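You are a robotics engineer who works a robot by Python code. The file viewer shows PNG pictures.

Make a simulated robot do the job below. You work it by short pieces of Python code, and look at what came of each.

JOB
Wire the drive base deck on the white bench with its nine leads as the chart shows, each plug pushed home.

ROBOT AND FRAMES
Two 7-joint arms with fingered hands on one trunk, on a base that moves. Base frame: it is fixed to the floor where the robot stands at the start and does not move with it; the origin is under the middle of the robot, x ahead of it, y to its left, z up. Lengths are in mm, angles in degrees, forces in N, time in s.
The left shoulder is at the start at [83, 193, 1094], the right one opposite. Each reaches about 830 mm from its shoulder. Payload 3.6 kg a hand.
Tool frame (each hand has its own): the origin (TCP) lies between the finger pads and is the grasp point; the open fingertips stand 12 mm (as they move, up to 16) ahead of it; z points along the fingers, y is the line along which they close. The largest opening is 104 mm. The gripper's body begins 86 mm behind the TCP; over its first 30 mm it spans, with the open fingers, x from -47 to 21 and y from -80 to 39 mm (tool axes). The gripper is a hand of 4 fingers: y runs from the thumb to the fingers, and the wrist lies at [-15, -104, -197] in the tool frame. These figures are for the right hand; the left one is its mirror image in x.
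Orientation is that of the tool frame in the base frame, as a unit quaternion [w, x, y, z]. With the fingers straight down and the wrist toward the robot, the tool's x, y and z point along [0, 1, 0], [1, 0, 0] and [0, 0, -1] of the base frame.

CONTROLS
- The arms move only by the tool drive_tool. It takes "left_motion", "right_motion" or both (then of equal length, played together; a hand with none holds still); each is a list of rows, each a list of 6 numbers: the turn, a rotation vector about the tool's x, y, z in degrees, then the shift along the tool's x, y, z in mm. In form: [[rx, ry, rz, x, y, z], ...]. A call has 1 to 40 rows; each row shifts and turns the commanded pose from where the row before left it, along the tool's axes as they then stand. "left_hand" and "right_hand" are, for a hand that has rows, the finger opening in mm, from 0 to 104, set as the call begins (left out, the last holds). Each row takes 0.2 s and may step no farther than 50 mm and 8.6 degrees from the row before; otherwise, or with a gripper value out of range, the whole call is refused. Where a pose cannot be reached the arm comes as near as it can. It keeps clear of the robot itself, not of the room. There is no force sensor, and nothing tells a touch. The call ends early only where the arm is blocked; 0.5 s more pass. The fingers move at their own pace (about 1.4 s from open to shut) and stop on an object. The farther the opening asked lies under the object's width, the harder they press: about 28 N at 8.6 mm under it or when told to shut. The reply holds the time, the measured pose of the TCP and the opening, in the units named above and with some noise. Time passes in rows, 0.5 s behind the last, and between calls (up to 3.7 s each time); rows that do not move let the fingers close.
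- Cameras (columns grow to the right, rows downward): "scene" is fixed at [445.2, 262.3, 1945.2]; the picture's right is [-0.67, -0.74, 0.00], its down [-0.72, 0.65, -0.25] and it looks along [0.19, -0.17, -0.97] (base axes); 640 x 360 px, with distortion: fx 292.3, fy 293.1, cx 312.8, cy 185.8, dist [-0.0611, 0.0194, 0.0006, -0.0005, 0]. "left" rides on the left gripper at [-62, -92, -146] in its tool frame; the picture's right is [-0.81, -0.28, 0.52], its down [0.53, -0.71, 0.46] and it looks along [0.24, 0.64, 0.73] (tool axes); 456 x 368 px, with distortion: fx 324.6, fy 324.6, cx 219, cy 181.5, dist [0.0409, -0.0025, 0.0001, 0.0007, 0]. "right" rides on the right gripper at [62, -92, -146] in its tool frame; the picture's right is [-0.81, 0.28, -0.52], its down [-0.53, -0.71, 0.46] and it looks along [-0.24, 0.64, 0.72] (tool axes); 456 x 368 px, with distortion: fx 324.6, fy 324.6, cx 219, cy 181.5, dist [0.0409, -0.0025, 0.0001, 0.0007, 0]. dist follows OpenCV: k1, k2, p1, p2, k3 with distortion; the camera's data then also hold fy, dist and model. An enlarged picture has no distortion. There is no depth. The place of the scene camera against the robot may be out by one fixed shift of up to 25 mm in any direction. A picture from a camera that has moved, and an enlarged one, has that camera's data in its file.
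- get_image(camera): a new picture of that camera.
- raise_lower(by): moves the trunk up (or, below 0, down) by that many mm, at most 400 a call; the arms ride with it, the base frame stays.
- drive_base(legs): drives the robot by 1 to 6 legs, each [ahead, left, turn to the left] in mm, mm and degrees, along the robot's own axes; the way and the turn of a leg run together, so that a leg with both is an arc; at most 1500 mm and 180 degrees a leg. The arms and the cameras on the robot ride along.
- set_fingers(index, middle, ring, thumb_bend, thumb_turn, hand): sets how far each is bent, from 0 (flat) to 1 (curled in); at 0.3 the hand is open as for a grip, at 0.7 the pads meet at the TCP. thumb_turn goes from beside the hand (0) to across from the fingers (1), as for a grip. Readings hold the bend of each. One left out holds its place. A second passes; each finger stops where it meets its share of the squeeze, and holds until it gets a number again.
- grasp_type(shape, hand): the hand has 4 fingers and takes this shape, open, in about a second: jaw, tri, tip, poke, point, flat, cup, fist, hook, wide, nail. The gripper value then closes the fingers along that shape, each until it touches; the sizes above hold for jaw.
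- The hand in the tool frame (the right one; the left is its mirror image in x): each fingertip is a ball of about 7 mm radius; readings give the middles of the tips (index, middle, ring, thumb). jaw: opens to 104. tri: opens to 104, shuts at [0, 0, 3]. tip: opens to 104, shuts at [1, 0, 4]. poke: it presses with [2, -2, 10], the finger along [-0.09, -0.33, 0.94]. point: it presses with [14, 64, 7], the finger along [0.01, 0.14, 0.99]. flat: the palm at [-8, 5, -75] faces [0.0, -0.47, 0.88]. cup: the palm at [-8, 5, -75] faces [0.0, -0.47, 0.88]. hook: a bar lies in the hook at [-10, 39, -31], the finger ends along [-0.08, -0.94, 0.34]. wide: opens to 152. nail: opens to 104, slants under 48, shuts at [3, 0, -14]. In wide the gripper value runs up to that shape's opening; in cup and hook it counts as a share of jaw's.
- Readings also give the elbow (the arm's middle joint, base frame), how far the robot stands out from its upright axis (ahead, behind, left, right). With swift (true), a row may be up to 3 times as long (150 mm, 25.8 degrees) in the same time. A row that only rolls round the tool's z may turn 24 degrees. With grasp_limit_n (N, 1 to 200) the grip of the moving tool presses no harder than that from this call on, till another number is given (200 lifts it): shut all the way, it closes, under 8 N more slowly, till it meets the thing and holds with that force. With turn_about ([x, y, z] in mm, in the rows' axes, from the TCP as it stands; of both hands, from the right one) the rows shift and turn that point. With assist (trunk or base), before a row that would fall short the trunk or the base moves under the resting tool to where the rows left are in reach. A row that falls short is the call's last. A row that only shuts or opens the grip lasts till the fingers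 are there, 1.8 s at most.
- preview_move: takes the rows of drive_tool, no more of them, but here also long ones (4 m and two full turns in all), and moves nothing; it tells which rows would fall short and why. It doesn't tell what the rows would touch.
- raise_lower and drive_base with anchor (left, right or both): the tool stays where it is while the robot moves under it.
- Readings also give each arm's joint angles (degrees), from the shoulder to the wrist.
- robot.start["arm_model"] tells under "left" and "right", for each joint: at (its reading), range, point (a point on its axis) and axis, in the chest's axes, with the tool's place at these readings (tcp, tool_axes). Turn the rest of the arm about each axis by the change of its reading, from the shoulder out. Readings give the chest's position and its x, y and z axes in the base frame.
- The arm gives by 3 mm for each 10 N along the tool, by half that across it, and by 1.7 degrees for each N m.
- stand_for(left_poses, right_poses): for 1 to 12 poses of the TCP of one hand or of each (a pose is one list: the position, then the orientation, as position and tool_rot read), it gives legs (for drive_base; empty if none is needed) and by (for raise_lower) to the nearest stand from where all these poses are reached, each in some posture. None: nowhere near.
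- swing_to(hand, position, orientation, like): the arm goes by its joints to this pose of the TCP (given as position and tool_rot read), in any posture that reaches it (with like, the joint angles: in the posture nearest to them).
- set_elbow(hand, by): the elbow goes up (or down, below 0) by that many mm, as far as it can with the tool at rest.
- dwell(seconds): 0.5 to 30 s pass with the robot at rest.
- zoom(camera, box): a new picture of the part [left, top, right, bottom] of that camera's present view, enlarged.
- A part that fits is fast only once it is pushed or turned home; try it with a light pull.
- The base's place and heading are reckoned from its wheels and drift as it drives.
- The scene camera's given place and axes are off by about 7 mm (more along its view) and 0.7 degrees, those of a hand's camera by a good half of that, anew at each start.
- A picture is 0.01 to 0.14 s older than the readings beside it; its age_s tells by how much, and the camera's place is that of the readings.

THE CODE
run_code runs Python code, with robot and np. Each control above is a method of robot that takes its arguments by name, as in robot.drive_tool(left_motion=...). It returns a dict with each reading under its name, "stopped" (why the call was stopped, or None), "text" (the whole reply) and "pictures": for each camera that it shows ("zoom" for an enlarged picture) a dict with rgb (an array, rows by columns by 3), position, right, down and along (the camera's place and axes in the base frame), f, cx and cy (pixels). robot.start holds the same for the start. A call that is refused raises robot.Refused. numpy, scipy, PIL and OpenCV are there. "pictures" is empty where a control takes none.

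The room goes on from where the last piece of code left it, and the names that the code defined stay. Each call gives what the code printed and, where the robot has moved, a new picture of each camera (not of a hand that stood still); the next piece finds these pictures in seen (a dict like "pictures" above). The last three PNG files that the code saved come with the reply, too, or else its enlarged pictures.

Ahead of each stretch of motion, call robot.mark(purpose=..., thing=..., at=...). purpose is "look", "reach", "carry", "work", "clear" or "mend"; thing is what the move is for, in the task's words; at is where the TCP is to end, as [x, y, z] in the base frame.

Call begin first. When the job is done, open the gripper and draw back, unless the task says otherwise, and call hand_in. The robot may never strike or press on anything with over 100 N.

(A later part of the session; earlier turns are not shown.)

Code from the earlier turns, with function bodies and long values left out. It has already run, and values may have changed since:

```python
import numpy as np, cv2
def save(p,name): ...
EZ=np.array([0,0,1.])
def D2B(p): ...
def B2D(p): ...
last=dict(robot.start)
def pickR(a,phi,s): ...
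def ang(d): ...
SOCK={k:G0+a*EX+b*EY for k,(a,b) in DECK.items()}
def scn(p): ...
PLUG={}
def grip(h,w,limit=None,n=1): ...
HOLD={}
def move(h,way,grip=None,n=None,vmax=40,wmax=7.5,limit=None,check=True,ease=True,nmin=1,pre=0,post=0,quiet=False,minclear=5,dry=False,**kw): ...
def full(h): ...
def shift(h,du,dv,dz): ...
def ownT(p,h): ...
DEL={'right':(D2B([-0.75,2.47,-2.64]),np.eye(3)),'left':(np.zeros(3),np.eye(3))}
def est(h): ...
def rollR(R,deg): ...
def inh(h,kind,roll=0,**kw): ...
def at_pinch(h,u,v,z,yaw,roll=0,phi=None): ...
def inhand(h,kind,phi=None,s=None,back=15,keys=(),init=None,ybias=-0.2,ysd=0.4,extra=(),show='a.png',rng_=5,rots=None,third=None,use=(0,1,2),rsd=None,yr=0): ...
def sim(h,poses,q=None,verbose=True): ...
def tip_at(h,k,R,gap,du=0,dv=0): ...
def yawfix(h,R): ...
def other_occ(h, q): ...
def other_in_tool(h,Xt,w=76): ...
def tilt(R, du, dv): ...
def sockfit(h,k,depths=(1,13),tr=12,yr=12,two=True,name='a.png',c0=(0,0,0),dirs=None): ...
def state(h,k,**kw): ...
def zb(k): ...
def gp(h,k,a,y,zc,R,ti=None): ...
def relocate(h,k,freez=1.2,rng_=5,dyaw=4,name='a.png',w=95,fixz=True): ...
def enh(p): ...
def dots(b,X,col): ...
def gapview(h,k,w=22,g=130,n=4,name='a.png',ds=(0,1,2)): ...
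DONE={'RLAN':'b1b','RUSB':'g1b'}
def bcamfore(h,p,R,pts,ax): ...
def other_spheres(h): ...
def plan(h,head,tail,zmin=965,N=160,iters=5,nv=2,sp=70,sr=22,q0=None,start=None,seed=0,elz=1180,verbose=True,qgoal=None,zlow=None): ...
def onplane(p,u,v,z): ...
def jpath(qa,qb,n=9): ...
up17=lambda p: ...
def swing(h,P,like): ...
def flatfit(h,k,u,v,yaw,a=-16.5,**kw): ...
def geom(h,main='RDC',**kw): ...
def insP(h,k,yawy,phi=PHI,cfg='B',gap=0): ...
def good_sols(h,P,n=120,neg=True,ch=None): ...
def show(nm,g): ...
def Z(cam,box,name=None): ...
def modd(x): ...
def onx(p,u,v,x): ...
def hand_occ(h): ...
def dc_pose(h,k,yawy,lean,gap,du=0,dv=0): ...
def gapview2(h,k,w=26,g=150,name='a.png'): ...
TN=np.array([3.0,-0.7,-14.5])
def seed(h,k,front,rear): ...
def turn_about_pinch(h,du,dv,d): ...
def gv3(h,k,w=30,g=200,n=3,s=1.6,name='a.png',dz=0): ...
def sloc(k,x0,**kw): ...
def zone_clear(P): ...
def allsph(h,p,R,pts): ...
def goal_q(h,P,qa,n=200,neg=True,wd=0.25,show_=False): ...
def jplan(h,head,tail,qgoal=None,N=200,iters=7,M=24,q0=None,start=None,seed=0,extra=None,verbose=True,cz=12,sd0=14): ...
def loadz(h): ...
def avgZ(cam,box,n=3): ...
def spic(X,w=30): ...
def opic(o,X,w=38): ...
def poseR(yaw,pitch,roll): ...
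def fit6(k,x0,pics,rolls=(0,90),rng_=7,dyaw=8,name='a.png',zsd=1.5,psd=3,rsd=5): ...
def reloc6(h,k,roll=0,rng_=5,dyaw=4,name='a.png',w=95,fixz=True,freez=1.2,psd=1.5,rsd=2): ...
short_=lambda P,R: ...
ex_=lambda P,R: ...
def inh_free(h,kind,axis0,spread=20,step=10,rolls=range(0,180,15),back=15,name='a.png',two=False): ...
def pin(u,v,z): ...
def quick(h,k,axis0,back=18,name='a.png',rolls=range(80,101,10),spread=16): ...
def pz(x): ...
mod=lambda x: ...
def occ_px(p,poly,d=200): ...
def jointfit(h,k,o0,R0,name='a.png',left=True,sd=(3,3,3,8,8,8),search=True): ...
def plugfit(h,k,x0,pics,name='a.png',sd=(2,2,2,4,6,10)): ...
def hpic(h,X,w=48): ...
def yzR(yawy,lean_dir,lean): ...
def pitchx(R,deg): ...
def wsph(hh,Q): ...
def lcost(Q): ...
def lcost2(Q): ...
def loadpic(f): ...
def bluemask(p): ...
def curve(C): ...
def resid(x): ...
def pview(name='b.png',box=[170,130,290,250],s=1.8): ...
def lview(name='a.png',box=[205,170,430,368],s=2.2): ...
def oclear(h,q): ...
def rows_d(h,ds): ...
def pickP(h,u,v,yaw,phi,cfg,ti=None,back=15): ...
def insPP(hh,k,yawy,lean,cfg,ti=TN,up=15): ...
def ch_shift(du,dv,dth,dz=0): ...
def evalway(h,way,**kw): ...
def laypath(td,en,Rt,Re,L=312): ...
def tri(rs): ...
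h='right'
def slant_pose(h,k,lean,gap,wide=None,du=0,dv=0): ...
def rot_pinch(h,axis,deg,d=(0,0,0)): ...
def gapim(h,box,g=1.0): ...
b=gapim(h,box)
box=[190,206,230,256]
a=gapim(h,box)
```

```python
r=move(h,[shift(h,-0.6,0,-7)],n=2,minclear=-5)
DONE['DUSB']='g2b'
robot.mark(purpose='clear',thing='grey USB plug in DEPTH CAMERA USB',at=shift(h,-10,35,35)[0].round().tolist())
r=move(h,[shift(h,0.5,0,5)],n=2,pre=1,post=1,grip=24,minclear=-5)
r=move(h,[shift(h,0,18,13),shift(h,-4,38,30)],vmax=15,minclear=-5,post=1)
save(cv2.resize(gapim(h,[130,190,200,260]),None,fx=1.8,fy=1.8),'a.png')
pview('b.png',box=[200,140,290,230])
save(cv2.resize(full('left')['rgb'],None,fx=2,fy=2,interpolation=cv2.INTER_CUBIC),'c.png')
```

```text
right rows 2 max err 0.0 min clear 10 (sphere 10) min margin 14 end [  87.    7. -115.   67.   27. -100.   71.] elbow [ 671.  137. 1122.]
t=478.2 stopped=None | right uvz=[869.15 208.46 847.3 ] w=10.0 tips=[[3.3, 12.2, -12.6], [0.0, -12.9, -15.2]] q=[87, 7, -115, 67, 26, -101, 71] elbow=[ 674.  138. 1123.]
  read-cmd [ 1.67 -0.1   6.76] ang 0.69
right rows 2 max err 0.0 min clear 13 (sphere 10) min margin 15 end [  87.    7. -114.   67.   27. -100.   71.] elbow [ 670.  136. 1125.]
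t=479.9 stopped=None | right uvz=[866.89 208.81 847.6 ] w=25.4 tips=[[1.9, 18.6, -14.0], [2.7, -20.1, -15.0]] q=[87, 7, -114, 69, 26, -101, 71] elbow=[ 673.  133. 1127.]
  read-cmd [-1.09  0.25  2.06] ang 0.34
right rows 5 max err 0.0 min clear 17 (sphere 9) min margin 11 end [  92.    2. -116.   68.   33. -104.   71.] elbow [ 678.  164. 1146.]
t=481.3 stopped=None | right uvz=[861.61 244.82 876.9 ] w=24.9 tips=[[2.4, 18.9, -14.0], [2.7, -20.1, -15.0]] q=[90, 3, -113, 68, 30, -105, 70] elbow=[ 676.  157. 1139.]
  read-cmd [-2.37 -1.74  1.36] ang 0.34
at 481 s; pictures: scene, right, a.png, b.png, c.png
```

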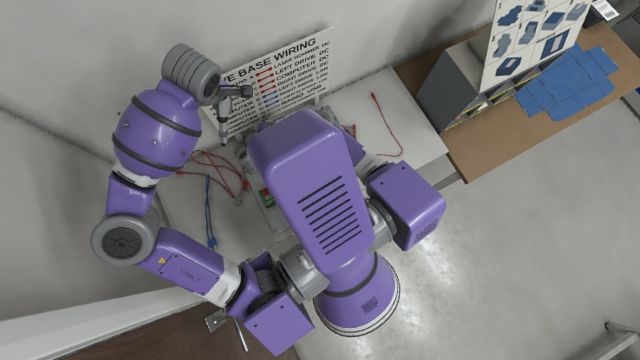

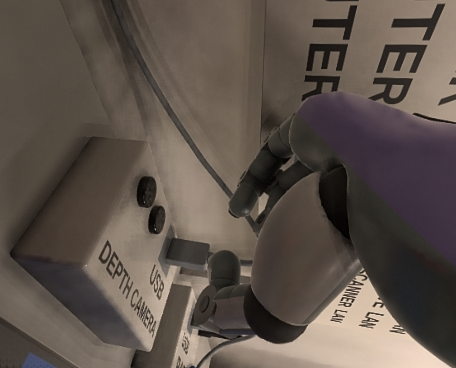

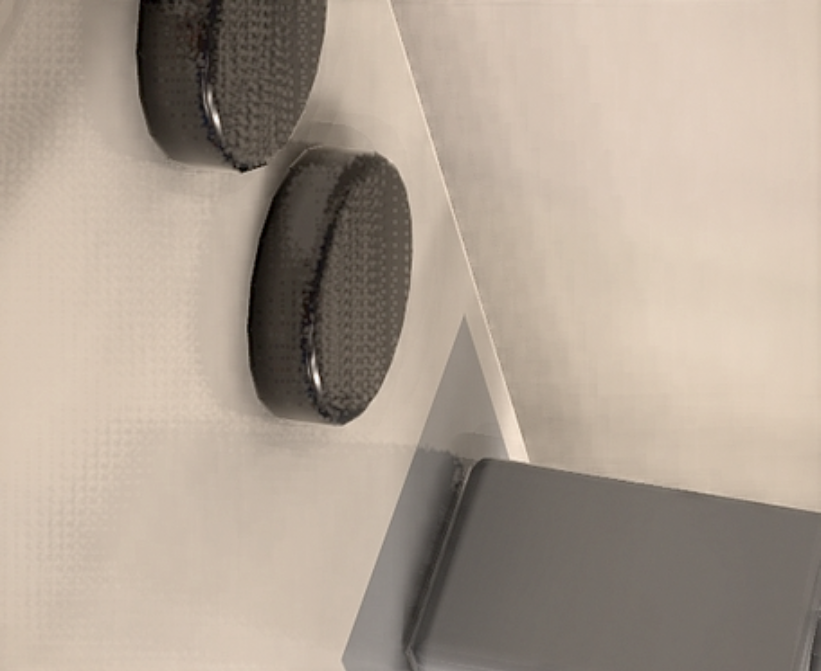

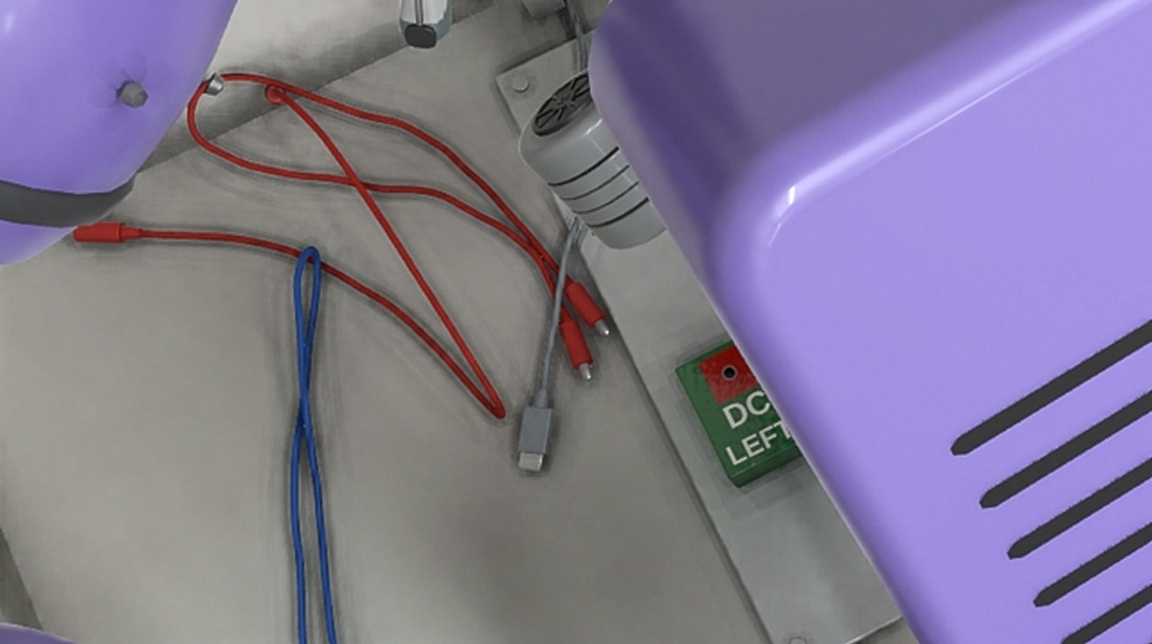

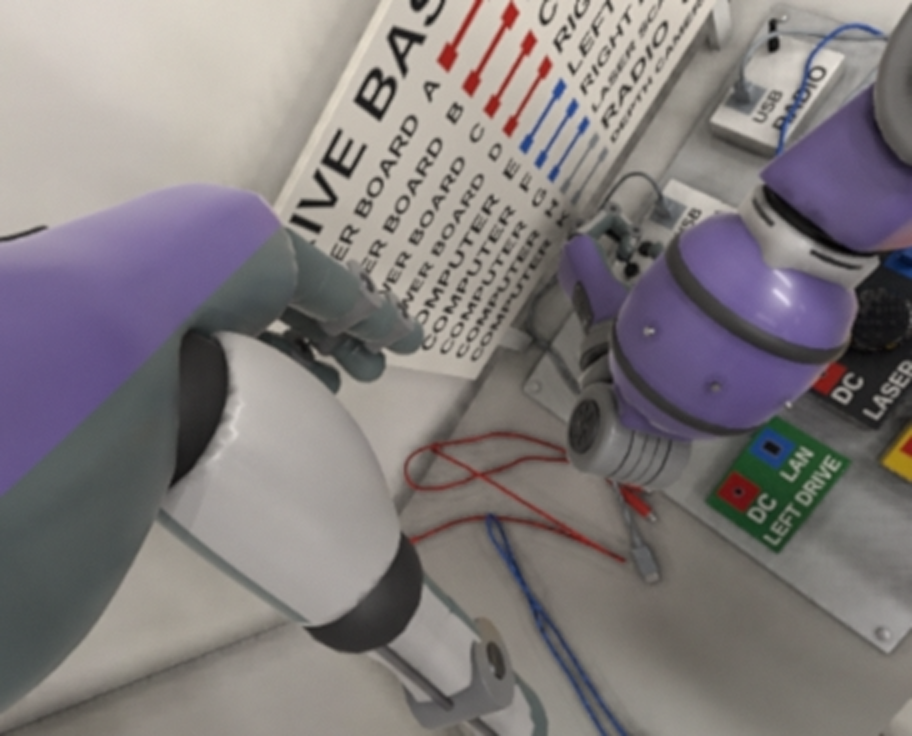

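```python
k='g2a'; ps=scn(full('scene')); a=onplane(ps,241.6,194.8,804.8); b=onplane(ps,241.9,190.5,804.8); print(a,b)
pp=scn(avgZ('scene',[200,140,290,230],1)); s_=1.8
a=onplane(pp,531/s_,455/s_,804.8); b=onplane(pp,539/s_,405/s_,804.8); yw=np.degrees(np.arctan2(a[1]-b[1],a[0]-b[0])); print(a,b,yw)
x=fit6(k,[a[0],a[1],yw],[spic(D2B(a),w=22)],rolls=(0,),name='a.png')[0]; PLUG[k]=x[:4].copy(); PLUG[k][1]-=2.3
DEL[h]=(D2B([1.45,-0.4,1.0]),DEL[h][1])
Rn=pitchx(pickR(ang(PLUG[k][3]),65,1),1.5)
tail=[gp(h,k,-19,0,62,Rn,ti=TN),gp(h,k,-15,0,24,Rn,ti=TN)]
show('pick',good_sols(h,tail[1],n=80))
way=jplan(h,[shift(h,-14,30,35)],tail,extra=short_,iters=8); print(evalway(h,way,vmax=35)); print(np.array([B2D(p[0]) for p in way]).round())
```

```text
[718.06 496.33 804.8 ] [733.53 487.99 804.8 ]
[691.5  522.31 804.8 ] [715.32 506.7  804.8 ] 146.76715973364568
g2a roll 0 [692.14 521.45 805.1  145.69   2.31  -4.46] score 0.68 0.68
   pick [ 71.  12. -89.  79.  62. -32.  25.] m35 cl30 el[ 635.  105. 1062.]
cost 29.2 pen(marg,sing,clear,cords,other,body,cam) [0. 0. 0. 0. 0. 0. 0.] from [  98.   -2. -119.   71.   42. -107.   74.] to [ 78.  14. -93.  85.  63. -33.  33.]
{'n': 18, 'err': np.float64(0.0), 'clear': 26, 'marg': 8, 'q6': 30, 'oc': 105, 'cam': 0, 'dq': 8, 'end': array([ 73.,  12., -92.,  79.,  63., -30.,  27.])}
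[[850. 277. 911.]
 [838. 325. 905.]
 [824. 372. 902.]
 [808. 415. 901.]
 [792. 454. 903.]
 [776. 487. 904.]
 [761. 514. 906.]
 [748. 534. 906.]
 [737. 547. 903.]
 [729. 552. 897.]
 [721. 548. 886.]
 [714. 535. 869.]
 [704. 512. 847.]
 [701. 514. 809.]]
at 481 s; pictures: a.png
```

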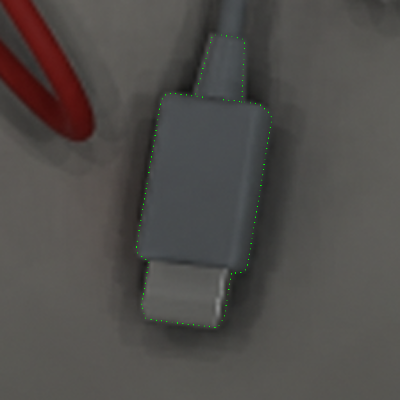

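```python
robot.mark(purpose='reach',thing='grey USB lead, second plug',at=gp(h,k,-15,0,7,Rn,ti=TN)[0].round().tolist())
way[-1]=gp(h,k,-11,0,24,Rn,ti=TN)
r=move(h,way,vmax=35,grip=21,post=1,minclear=0)
x=reloc6(h,k,0,name='a.png',w=130,rng_=5,dyaw=4)
save(cv2.resize(full('left')['rgb'],None,fx=2,fy=2,interpolation=cv2.INTER_CUBIC),'c.png')
```

```text
right rows 18 max err 0.0 min clear 26 (sphere 9) min margin 8 end [ 73.  12. -92.  79.  62. -30.  28.] elbow [ 640.  107. 1068.]
t=485.5 stopped=None | right uvz=[698.75 516.34 812.1 ] w=21.0 tips=[[2.7, 16.6, -13.8], [2.5, -18.1, -15.4]] q=[68, 12, -85, 80, 60, -36, 24] elbow=[ 627.  107. 1053.]
  read-cmd [1.18 0.18 3.29] ang 0.10
g2a [692.04 519.49 804.41 146.81   0.53   0.17] dz -0.41 +- 0.63 score 0.92 0.9 tips(a,left,up) [-11.77 -16.86  24.06 -11.57  17.87  24.6 ]
at 485 s; pictures: scene, right, a.png, c.png
```

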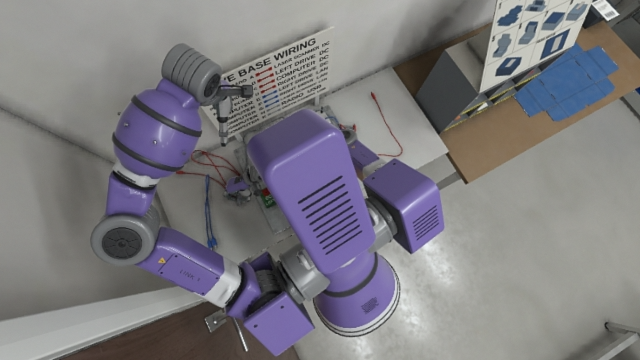

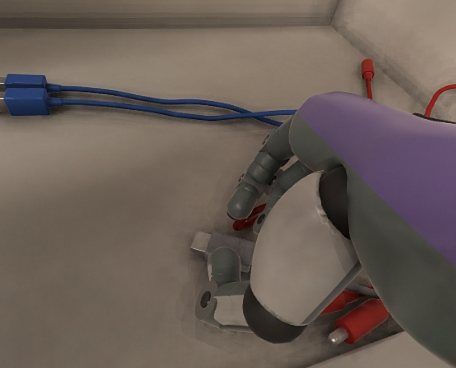

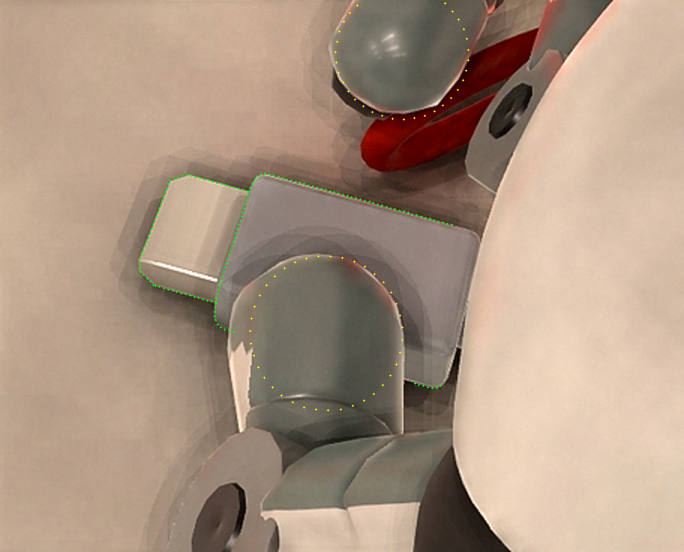

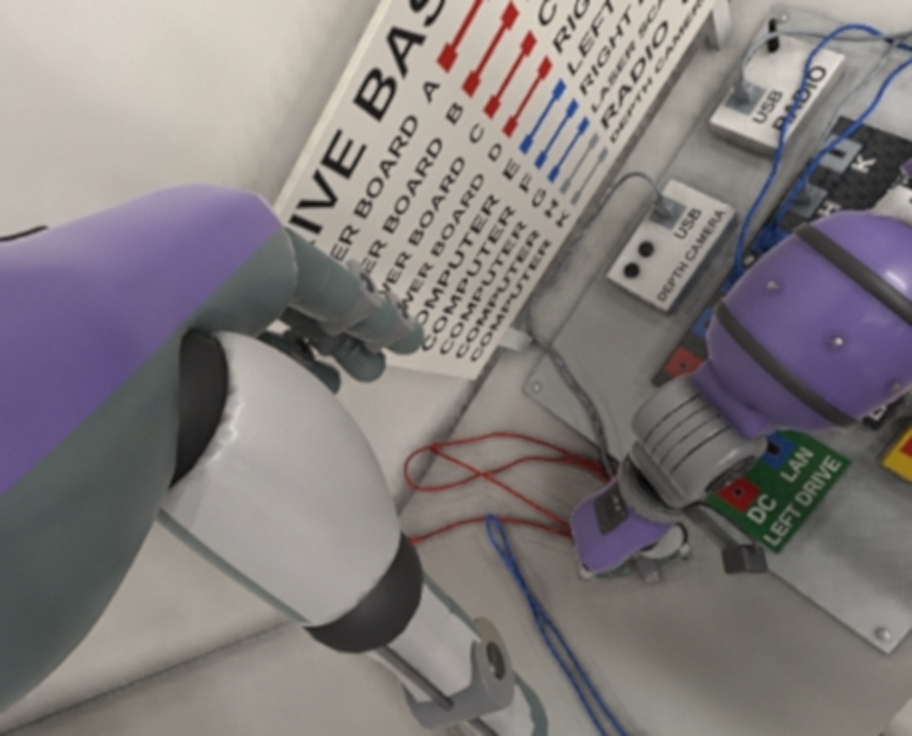

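```python
pview('b.png',box=[215,175,265,215])
save(cv2.resize(gapim('left',[350,0,456,140]),None,fx=2.2,fy=2.2,interpolation=cv2.INTER_CUBIC),'c.png')
save(cv2.resize(gapim('right',[185,180,285,280]),None,fx=1.8,fy=1.8,interpolation=cv2.INTER_CUBIC),'a.png')
```

```text
at 485 s; pictures: b.png, c.png, a.png
```

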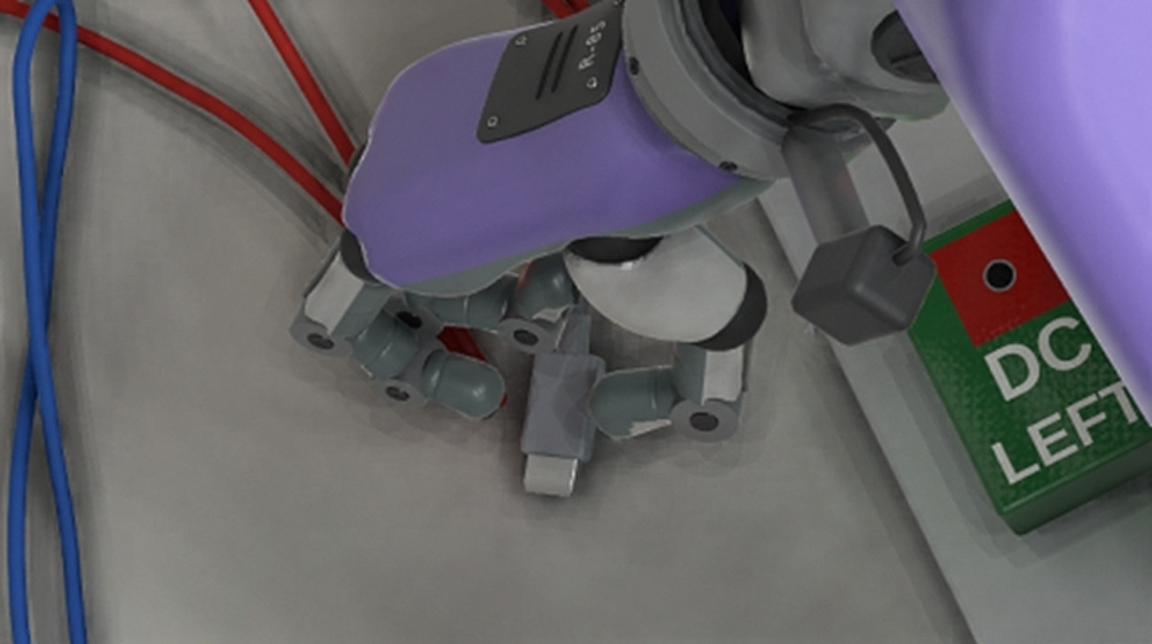

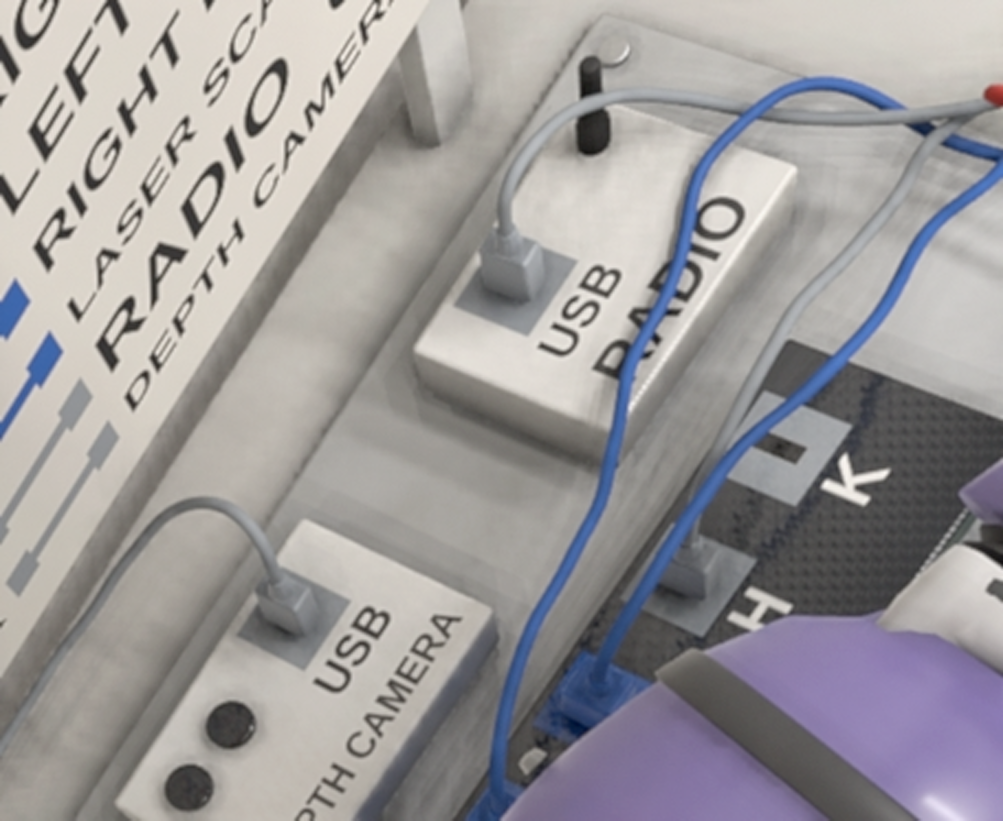

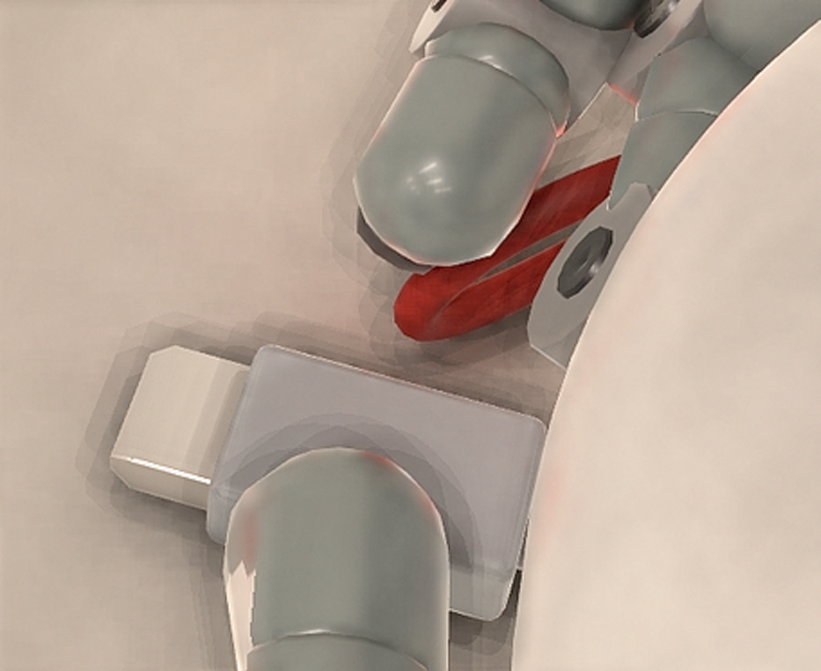

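```python
w=[gp(h,k,1,-2,19,Rn,ti=TN),gp(h,k,2.5,-2.3,9,Rn,ti=TN),gp(h,k,0,-7,8.2,Rn,ti=TN),gp(h,k,-4,-13,8.2,Rn,ti=TN)]
r=move(h,w,vmax=7,minclear=-50)
pview('b.png',box=[215,175,265,215])
PLUG[k][:2]+=B2D(-9*Rn[:,1])[:2]; PLUG[k][3]+=6
x=reloc6(h,k,0,name='a.png',w=130,rng_=7,dyaw=12)
```

```text
right rows 7 max err 0.0 min clear 14 (sphere 8) min margin 33 end [ 66.  12. -85.  80.  57. -34.  24.] elbow [ 617.  100. 1041.]
t=487.4 stopped=None | right uvz=[685.72 509.18 794.5 ] w=21.6 tips=[[2.2, 17.3, -14.1], [2.6, -18.1, -15.4]] q=[66, 13, -85, 81, 57, -34, 25] elbow=[ 617.  101. 1040.]
  read-cmd [ 1.43 -0.67  2.21] ang 0.13
g2a [690.36 507.74 804.83 152.19   1.    -0.99] dz 0.01 +- 0.81 score 0.88 0.86 tips(a,left,up) [ -1.16 -15.7    7.61   3.05  19.47   8.12]
at 488 s; pictures: scene, right, b.png, a.png
```

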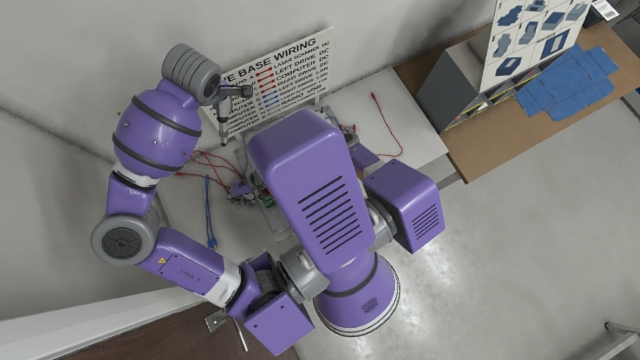

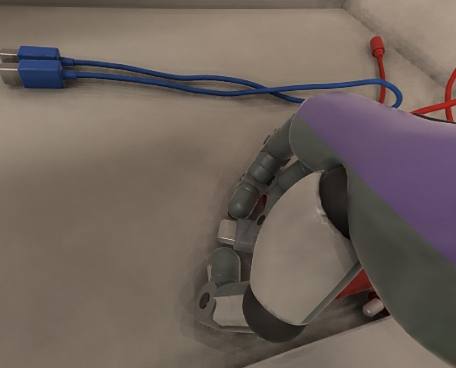

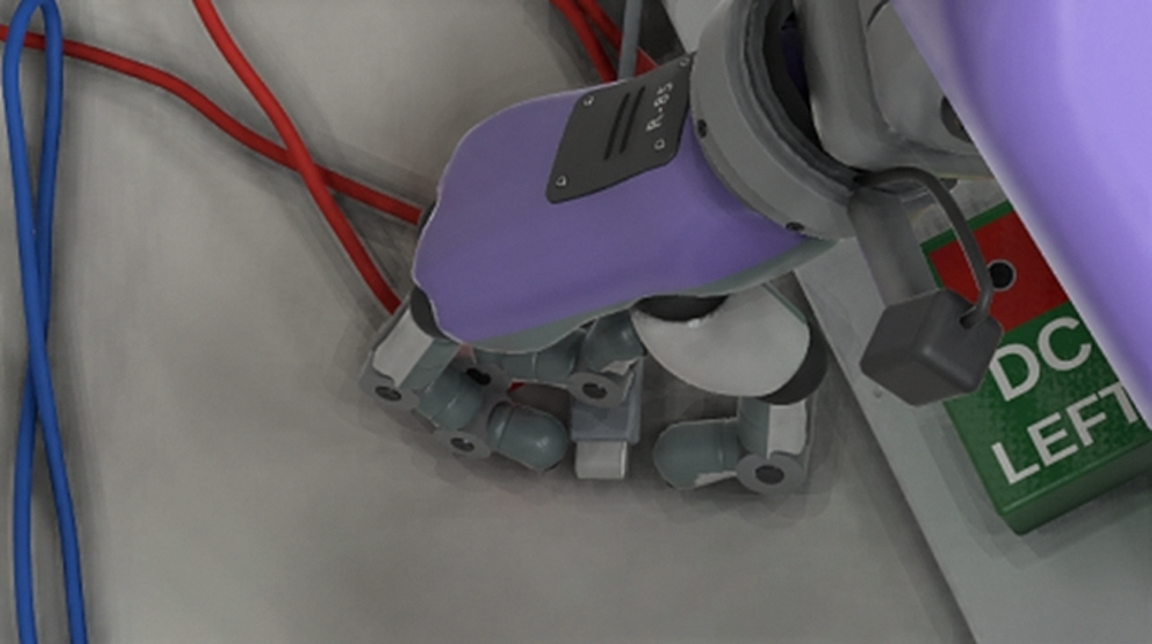

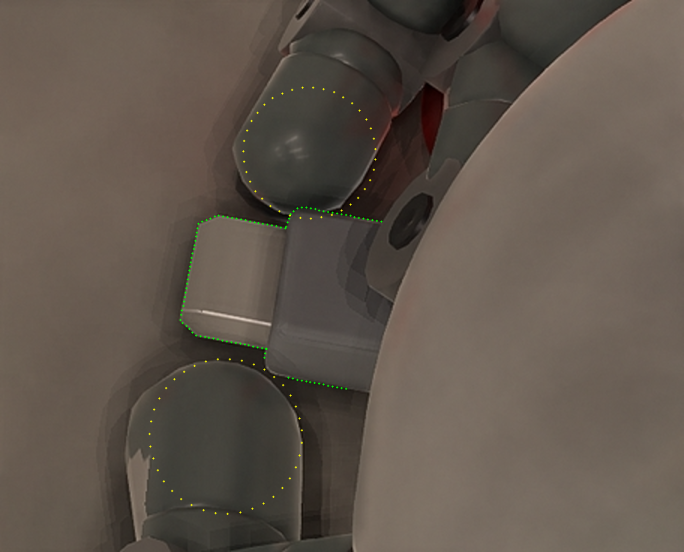

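```python
Rn=pitchx(pickR(ang(PLUG[k][3]),65,1),1.5)
w=[gp(h,k,-5,-0.3,8.0,Rn,ti=TN),gp(h,k,-16.5,-0.5,7.6,Rn,ti=TN),gp(h,k,-17,-0.2,6.2,Rn,ti=TN)]
r=move(h,w,vmax=7,minclear=-50)
x=reloc6(h,k,0,name='a.png',w=130,rng_=4,dyaw=4); pview('b.png',box=[215,175,265,215])
```

```text
right rows 5 max err 0.0 min clear 10 (sphere 8) min margin 34 end [ 69.  11. -87.  72.  77. -33.   4.] elbow [ 628.  109. 1054.]
t=489.8 stopped=None | right uvz=[702.05 503.86 794.2 ] w=21.9 tips=[[2.2, 17.3, -14.1], [3.6, -19.2, -15.0]] q=[70, 11, -88, 73, 77, -33, 5] elbow=[ 633.  111. 1059.]
  read-cmd [0.7  1.29 3.59] ang 0.20
g2a [690.2  505.48 804.53 152.94   0.93  -0.21] dz -0.30 +- 0.33 score 0.93 0.88 tips(a,left,up) [-17.1  -19.66   6.22 -15.33  16.83   6.76]
at 490 s; pictures: scene, right, a.png, b.png
```

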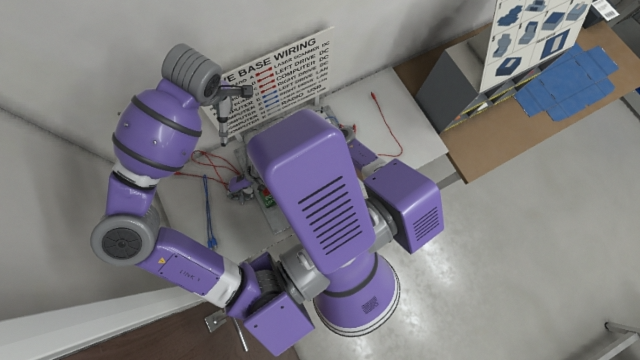

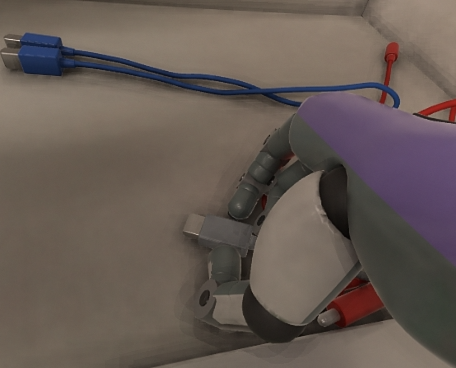

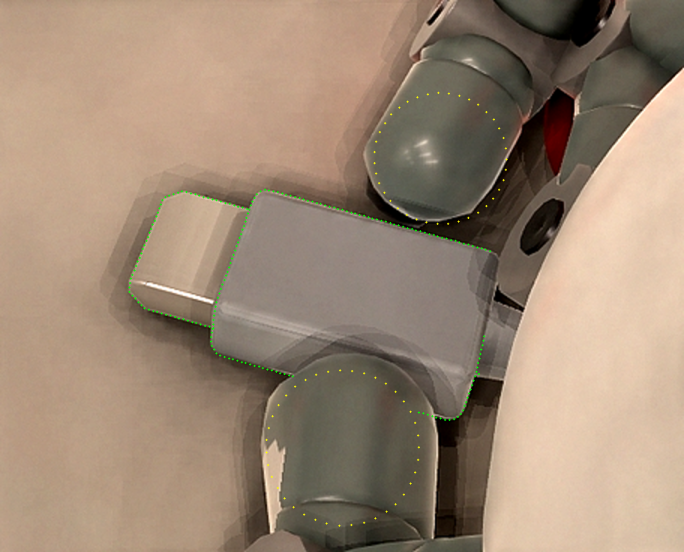

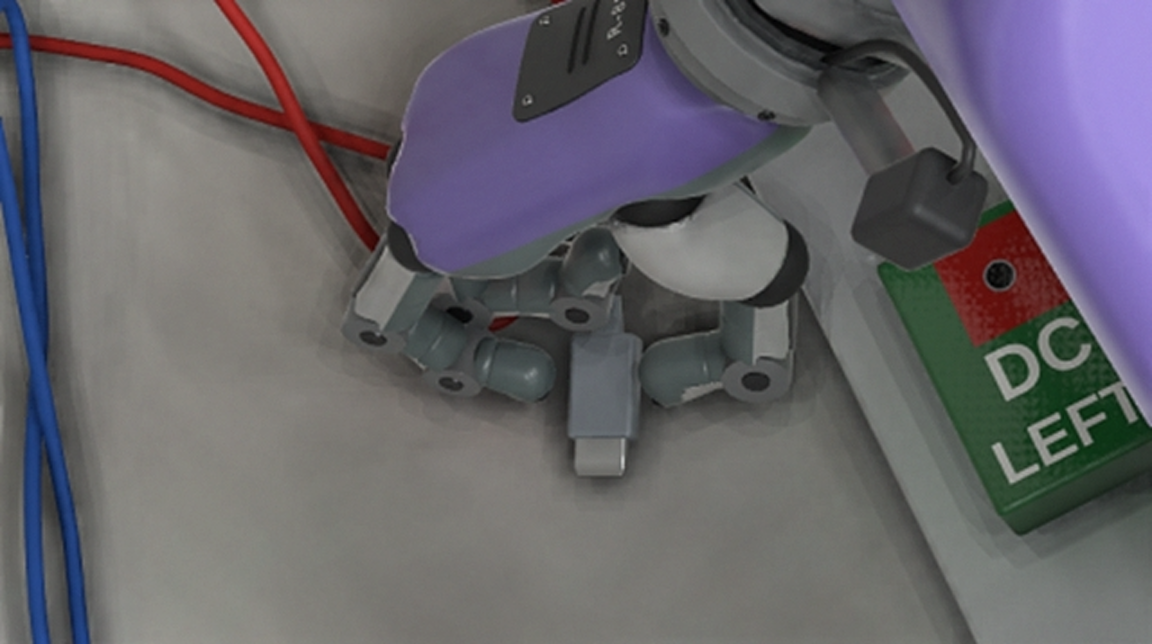

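```python
r=grip(h,0,limit=6)
robot.mark(purpose='carry',thing='grey USB lead, second plug to socket K',at=(SOCK['K']+EZ*25).round().tolist())
r=move(h,[shift(h,-3,-1,40)],n=5,limit=10,pre=1,ease=False,minclear=-50); print(last['right_fingertips'])
x=inh(h,'usb',0,phi=65,back=16); pview('b.png',box=[205,165,275,220])
```

```text
t=491.4 stopped=None | right uvz=[702.83 503.24 793.2 ] w=12.1 tips=[[3.3, 12.4, -13.4], [4.0, -13.6, -15.8]] q=[70, 11, -88, 73, 77, -33, 5] elbow=[ 632.  106. 1058.]
right rows 5 max err 0.0 min clear 17 (sphere 8) min margin 35 end [ 73.  14. -87.  81.  73. -36.  13.] elbow [ 641.   94. 1070.]
t=493.3 stopped=None | right uvz=[698.86 500.98 832.8 ] w=11.1 tips=[[3.8, 12.3, -13.2], [2.7, -13.5, -15.4]] q=[73, 14, -87, 82, 72, -36, 14] elbow=[ 641.   94. 1070.]
  read-cmd [ 0.51 -0.59  2.19] ang 0.16
[[3.8, 12.3, -13.2], [-9.4, -3.7, -57.2], [-24.8, -5.2, -62.6], [2.7, -13.5, -15.4]]
inhand x [ 0.66 -0.37  3.37 -4.53 -1.55  0.64] inl 0.62 tip [24.74 -0.69  0.18] centre-mid [-0.38  3.35] back 16.7
  tips in plug axes [-15.62  13.43  -1.56 -17.88 -12.15  -5.06]
at 493 s; pictures: scene, right, a.png, b.png
```

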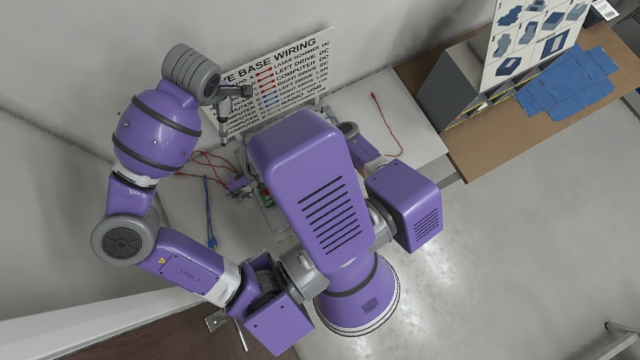

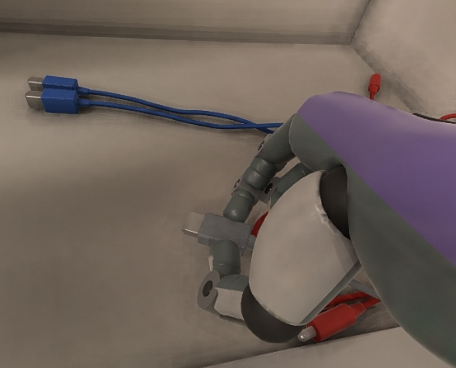

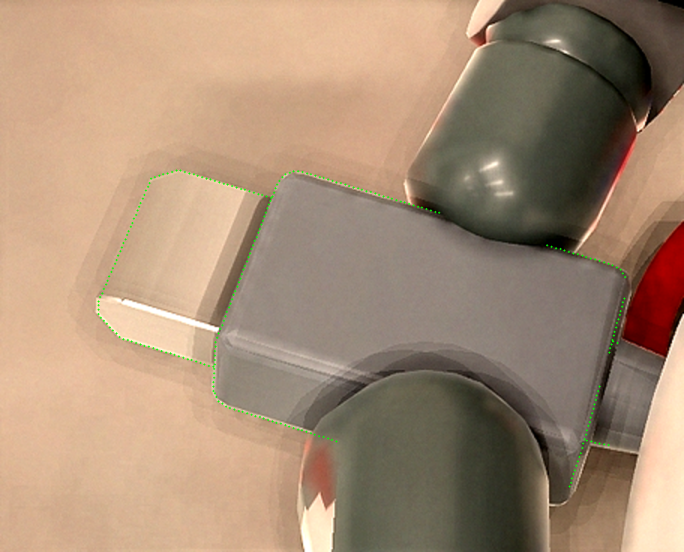

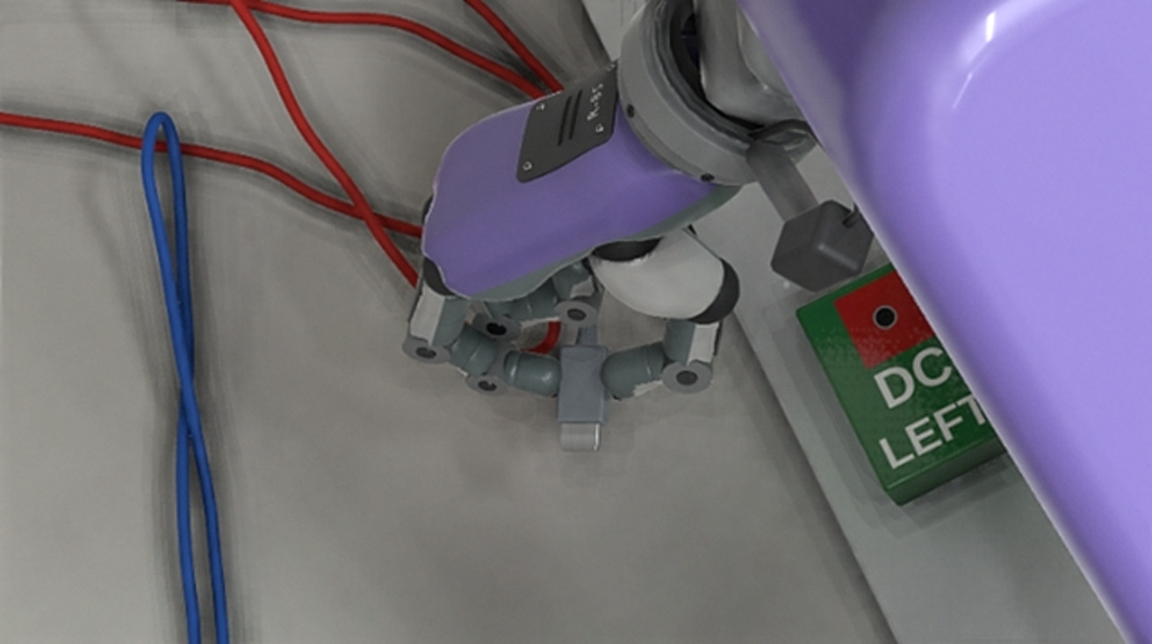

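```python
inhand(h,'usb',phi=65,s=1,init=True,back=16,show=None)
K_='K'; LEAN=45
tail=[slant_pose(h,K_,LEAN,95,du=-42,dv=10),slant_pose(h,K_,LEAN,60,du=-42),slant_pose(h,K_,LEAN,22,du=-38),slant_pose(h,K_,LEAN,17,du=0)]
for P in tail+[slant_pose(h,K_,LEAN,-9,dv=7)]: show(str(B2D(P[0]).round()),good_sols(h,P,n=60))
print(B2D(tail[-1][1]@HOLD[h]['R'][:,0]))
way=jplan(h,[shift(h,4,-3,40)],tail,extra=short_,iters=8,cz=15)
print(evalway(h,way,vmax=30)); print(np.array([B2D(p[0]) for p in way]).round())
```

```text
inhand x [ 0.66 -0.39  3.35 -4.62 -1.67  0.72] inl 0.63 tip [24.72 -0.67  0.21] centre-mid [-0.39  3.33] back 16.8
   [730. 107. 950.] [  25.    7.  -26.  127.  -48. -109.   -5.] m6 cl90 el[447.  94. 947.]
   [730.  97. 915.] [  19.    5.  -22.  124.  -49. -101.   -2.] m14 cl97 el[417.  98. 942.]
   [734.  97. 877.] [ 16.   2. -19. 118. -51. -92.   1.] m23 cl59 el[398. 110. 941.]
   [772.  97. 872.] [  27.   13.  -28.  110.  -39. -100.   12.] m15 cl53 el[460.  61. 953.]
   [772. 104. 846.] [ 22.   5. -22. 106. -47. -90.   9.] m25 cl31 el[434. 102. 944.]
[ 0.    0.31 -0.95]
cost 42.6 pen(marg,sing,clear,cords,other,body,cam) [0.  0.  0.  6.5 0.  0.  0. ] from [ 76.  16. -85.  87.  72. -40.  18.] to [ 19.  -7. -17. 127. -58. -96. -15.]
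{'n': 24, 'err': np.float64(0.0), 'clear': 53, 'marg': 8, 'q6': 38, 'oc': 158, 'cam': 0, 'dq': 10, 'end': array([ 104.,   30., -130.,  110.,   39., -100.,   92.])}
[[702. 499. 871.]
 [718. 493. 883.]
 [726. 484. 888.]
 [729. 474. 890.]
 [731. 462. 892.]
 [733. 449. 897.]
 [738. 433. 906.]
 [746. 410. 919.]
 [756. 377. 933.]
 [766. 330. 946.]
 [770. 267. 954.]
 [761. 190. 956.]
 [730. 107. 950.]
 [730.  97. 915.]
 [734.  97. 877.]
 [772.  97. 872.]]
at 493 s; pictures: 3926_zoom.png
```

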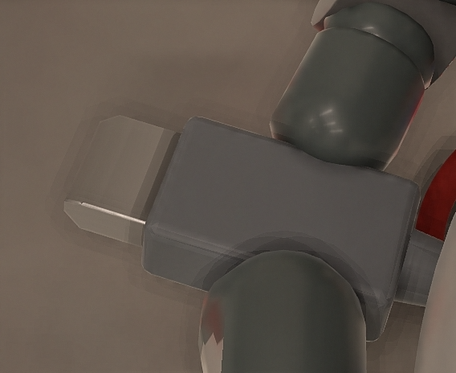

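```python
r=move(h,way[:2],vmax=25)
pview('b.png',box=[195,150,285,225])
```

```text
right rows 4 max err 0.0 min clear 54 (sphere 9) min margin 38 end [ 80.  15. -86.  88.  68. -45.  22.] elbow [ 662.   89. 1103.]
t=494.4 stopped=None | right uvz=[717.65 494.12 885.3 ] w=11.1 tips=[[3.8, 12.3, -13.2], [2.7, -13.5, -15.4]] q=[80, 16, -86, 88, 68, -45, 23] elbow=[ 663.   89. 1107.]
  read-cmd [-0.61  0.76  2.4 ] ang 0.23
at 494 s; pictures: scene, right, b.png
```

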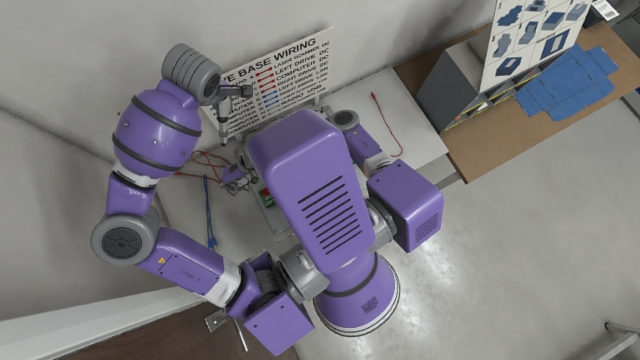

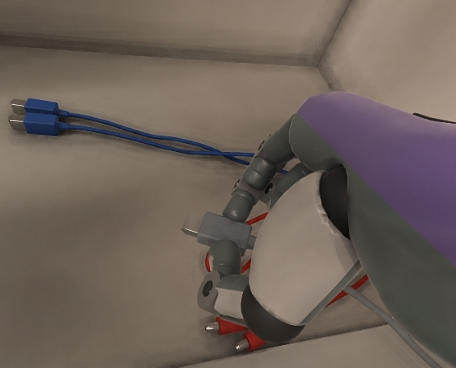

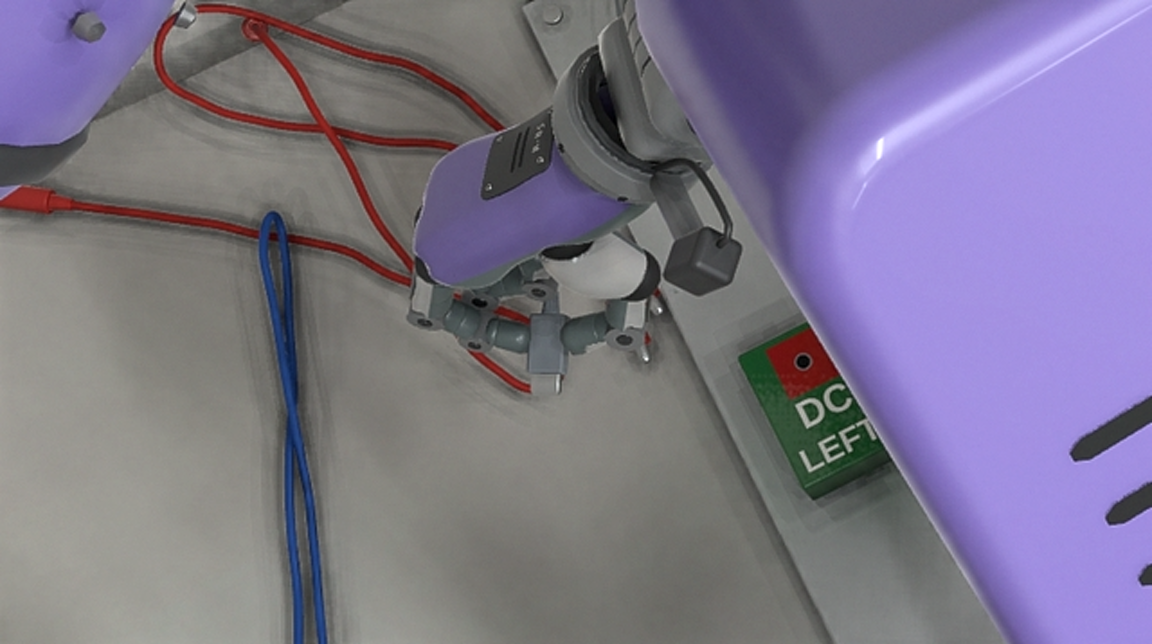

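```python
w2=[(p+EZ*dz,R) for (p,R),dz in zip(way[2:13],[0,0,0,0,3,6,9,12,12,10,4])]
print(evalway(h,w2,vmax=32))
r=move(h,w2,vmax=32,post=1)
save(cv2.resize(gapim('right',[40,130,290,368]),None,fx=2.2,fy=2.2,interpolation=cv2.INTER_CUBIC),'a.png')
save(cv2.resize(full('left')['rgb'],None,fx=2,fy=2,interpolation=cv2.INTER_CUBIC),'c.png')
```

```text
{'n': 17, 'err': np.float64(0.0), 'clear': 93, 'marg': 8, 'q6': 47, 'oc': 158, 'cam': 0, 'dq': 10, 'end': array([ 120.,   27., -135.,  127.,   53., -104.,  101.])}
right rows 17 max err 0.0 min clear 93 (sphere 9) min margin 8 end [ 120.   27. -135.  127.   53. -104.  101.] elbow [ 687.   22. 1288.]
t=498.5 stopped=None | right uvz=[726.73 105.04 955.8 ] w=10.9 tips=[[2.6, 12.0, -13.2], [4.4, -13.8, -14.5]] q=[108, 36, -121, 128, 44, -115, 91] elbow=[ 673.  -19. 1234.]
  read-cmd [-2.94 -2.4   1.79] ang 0.38
at 498 s; pictures: scene, right, a.png, c.png
```

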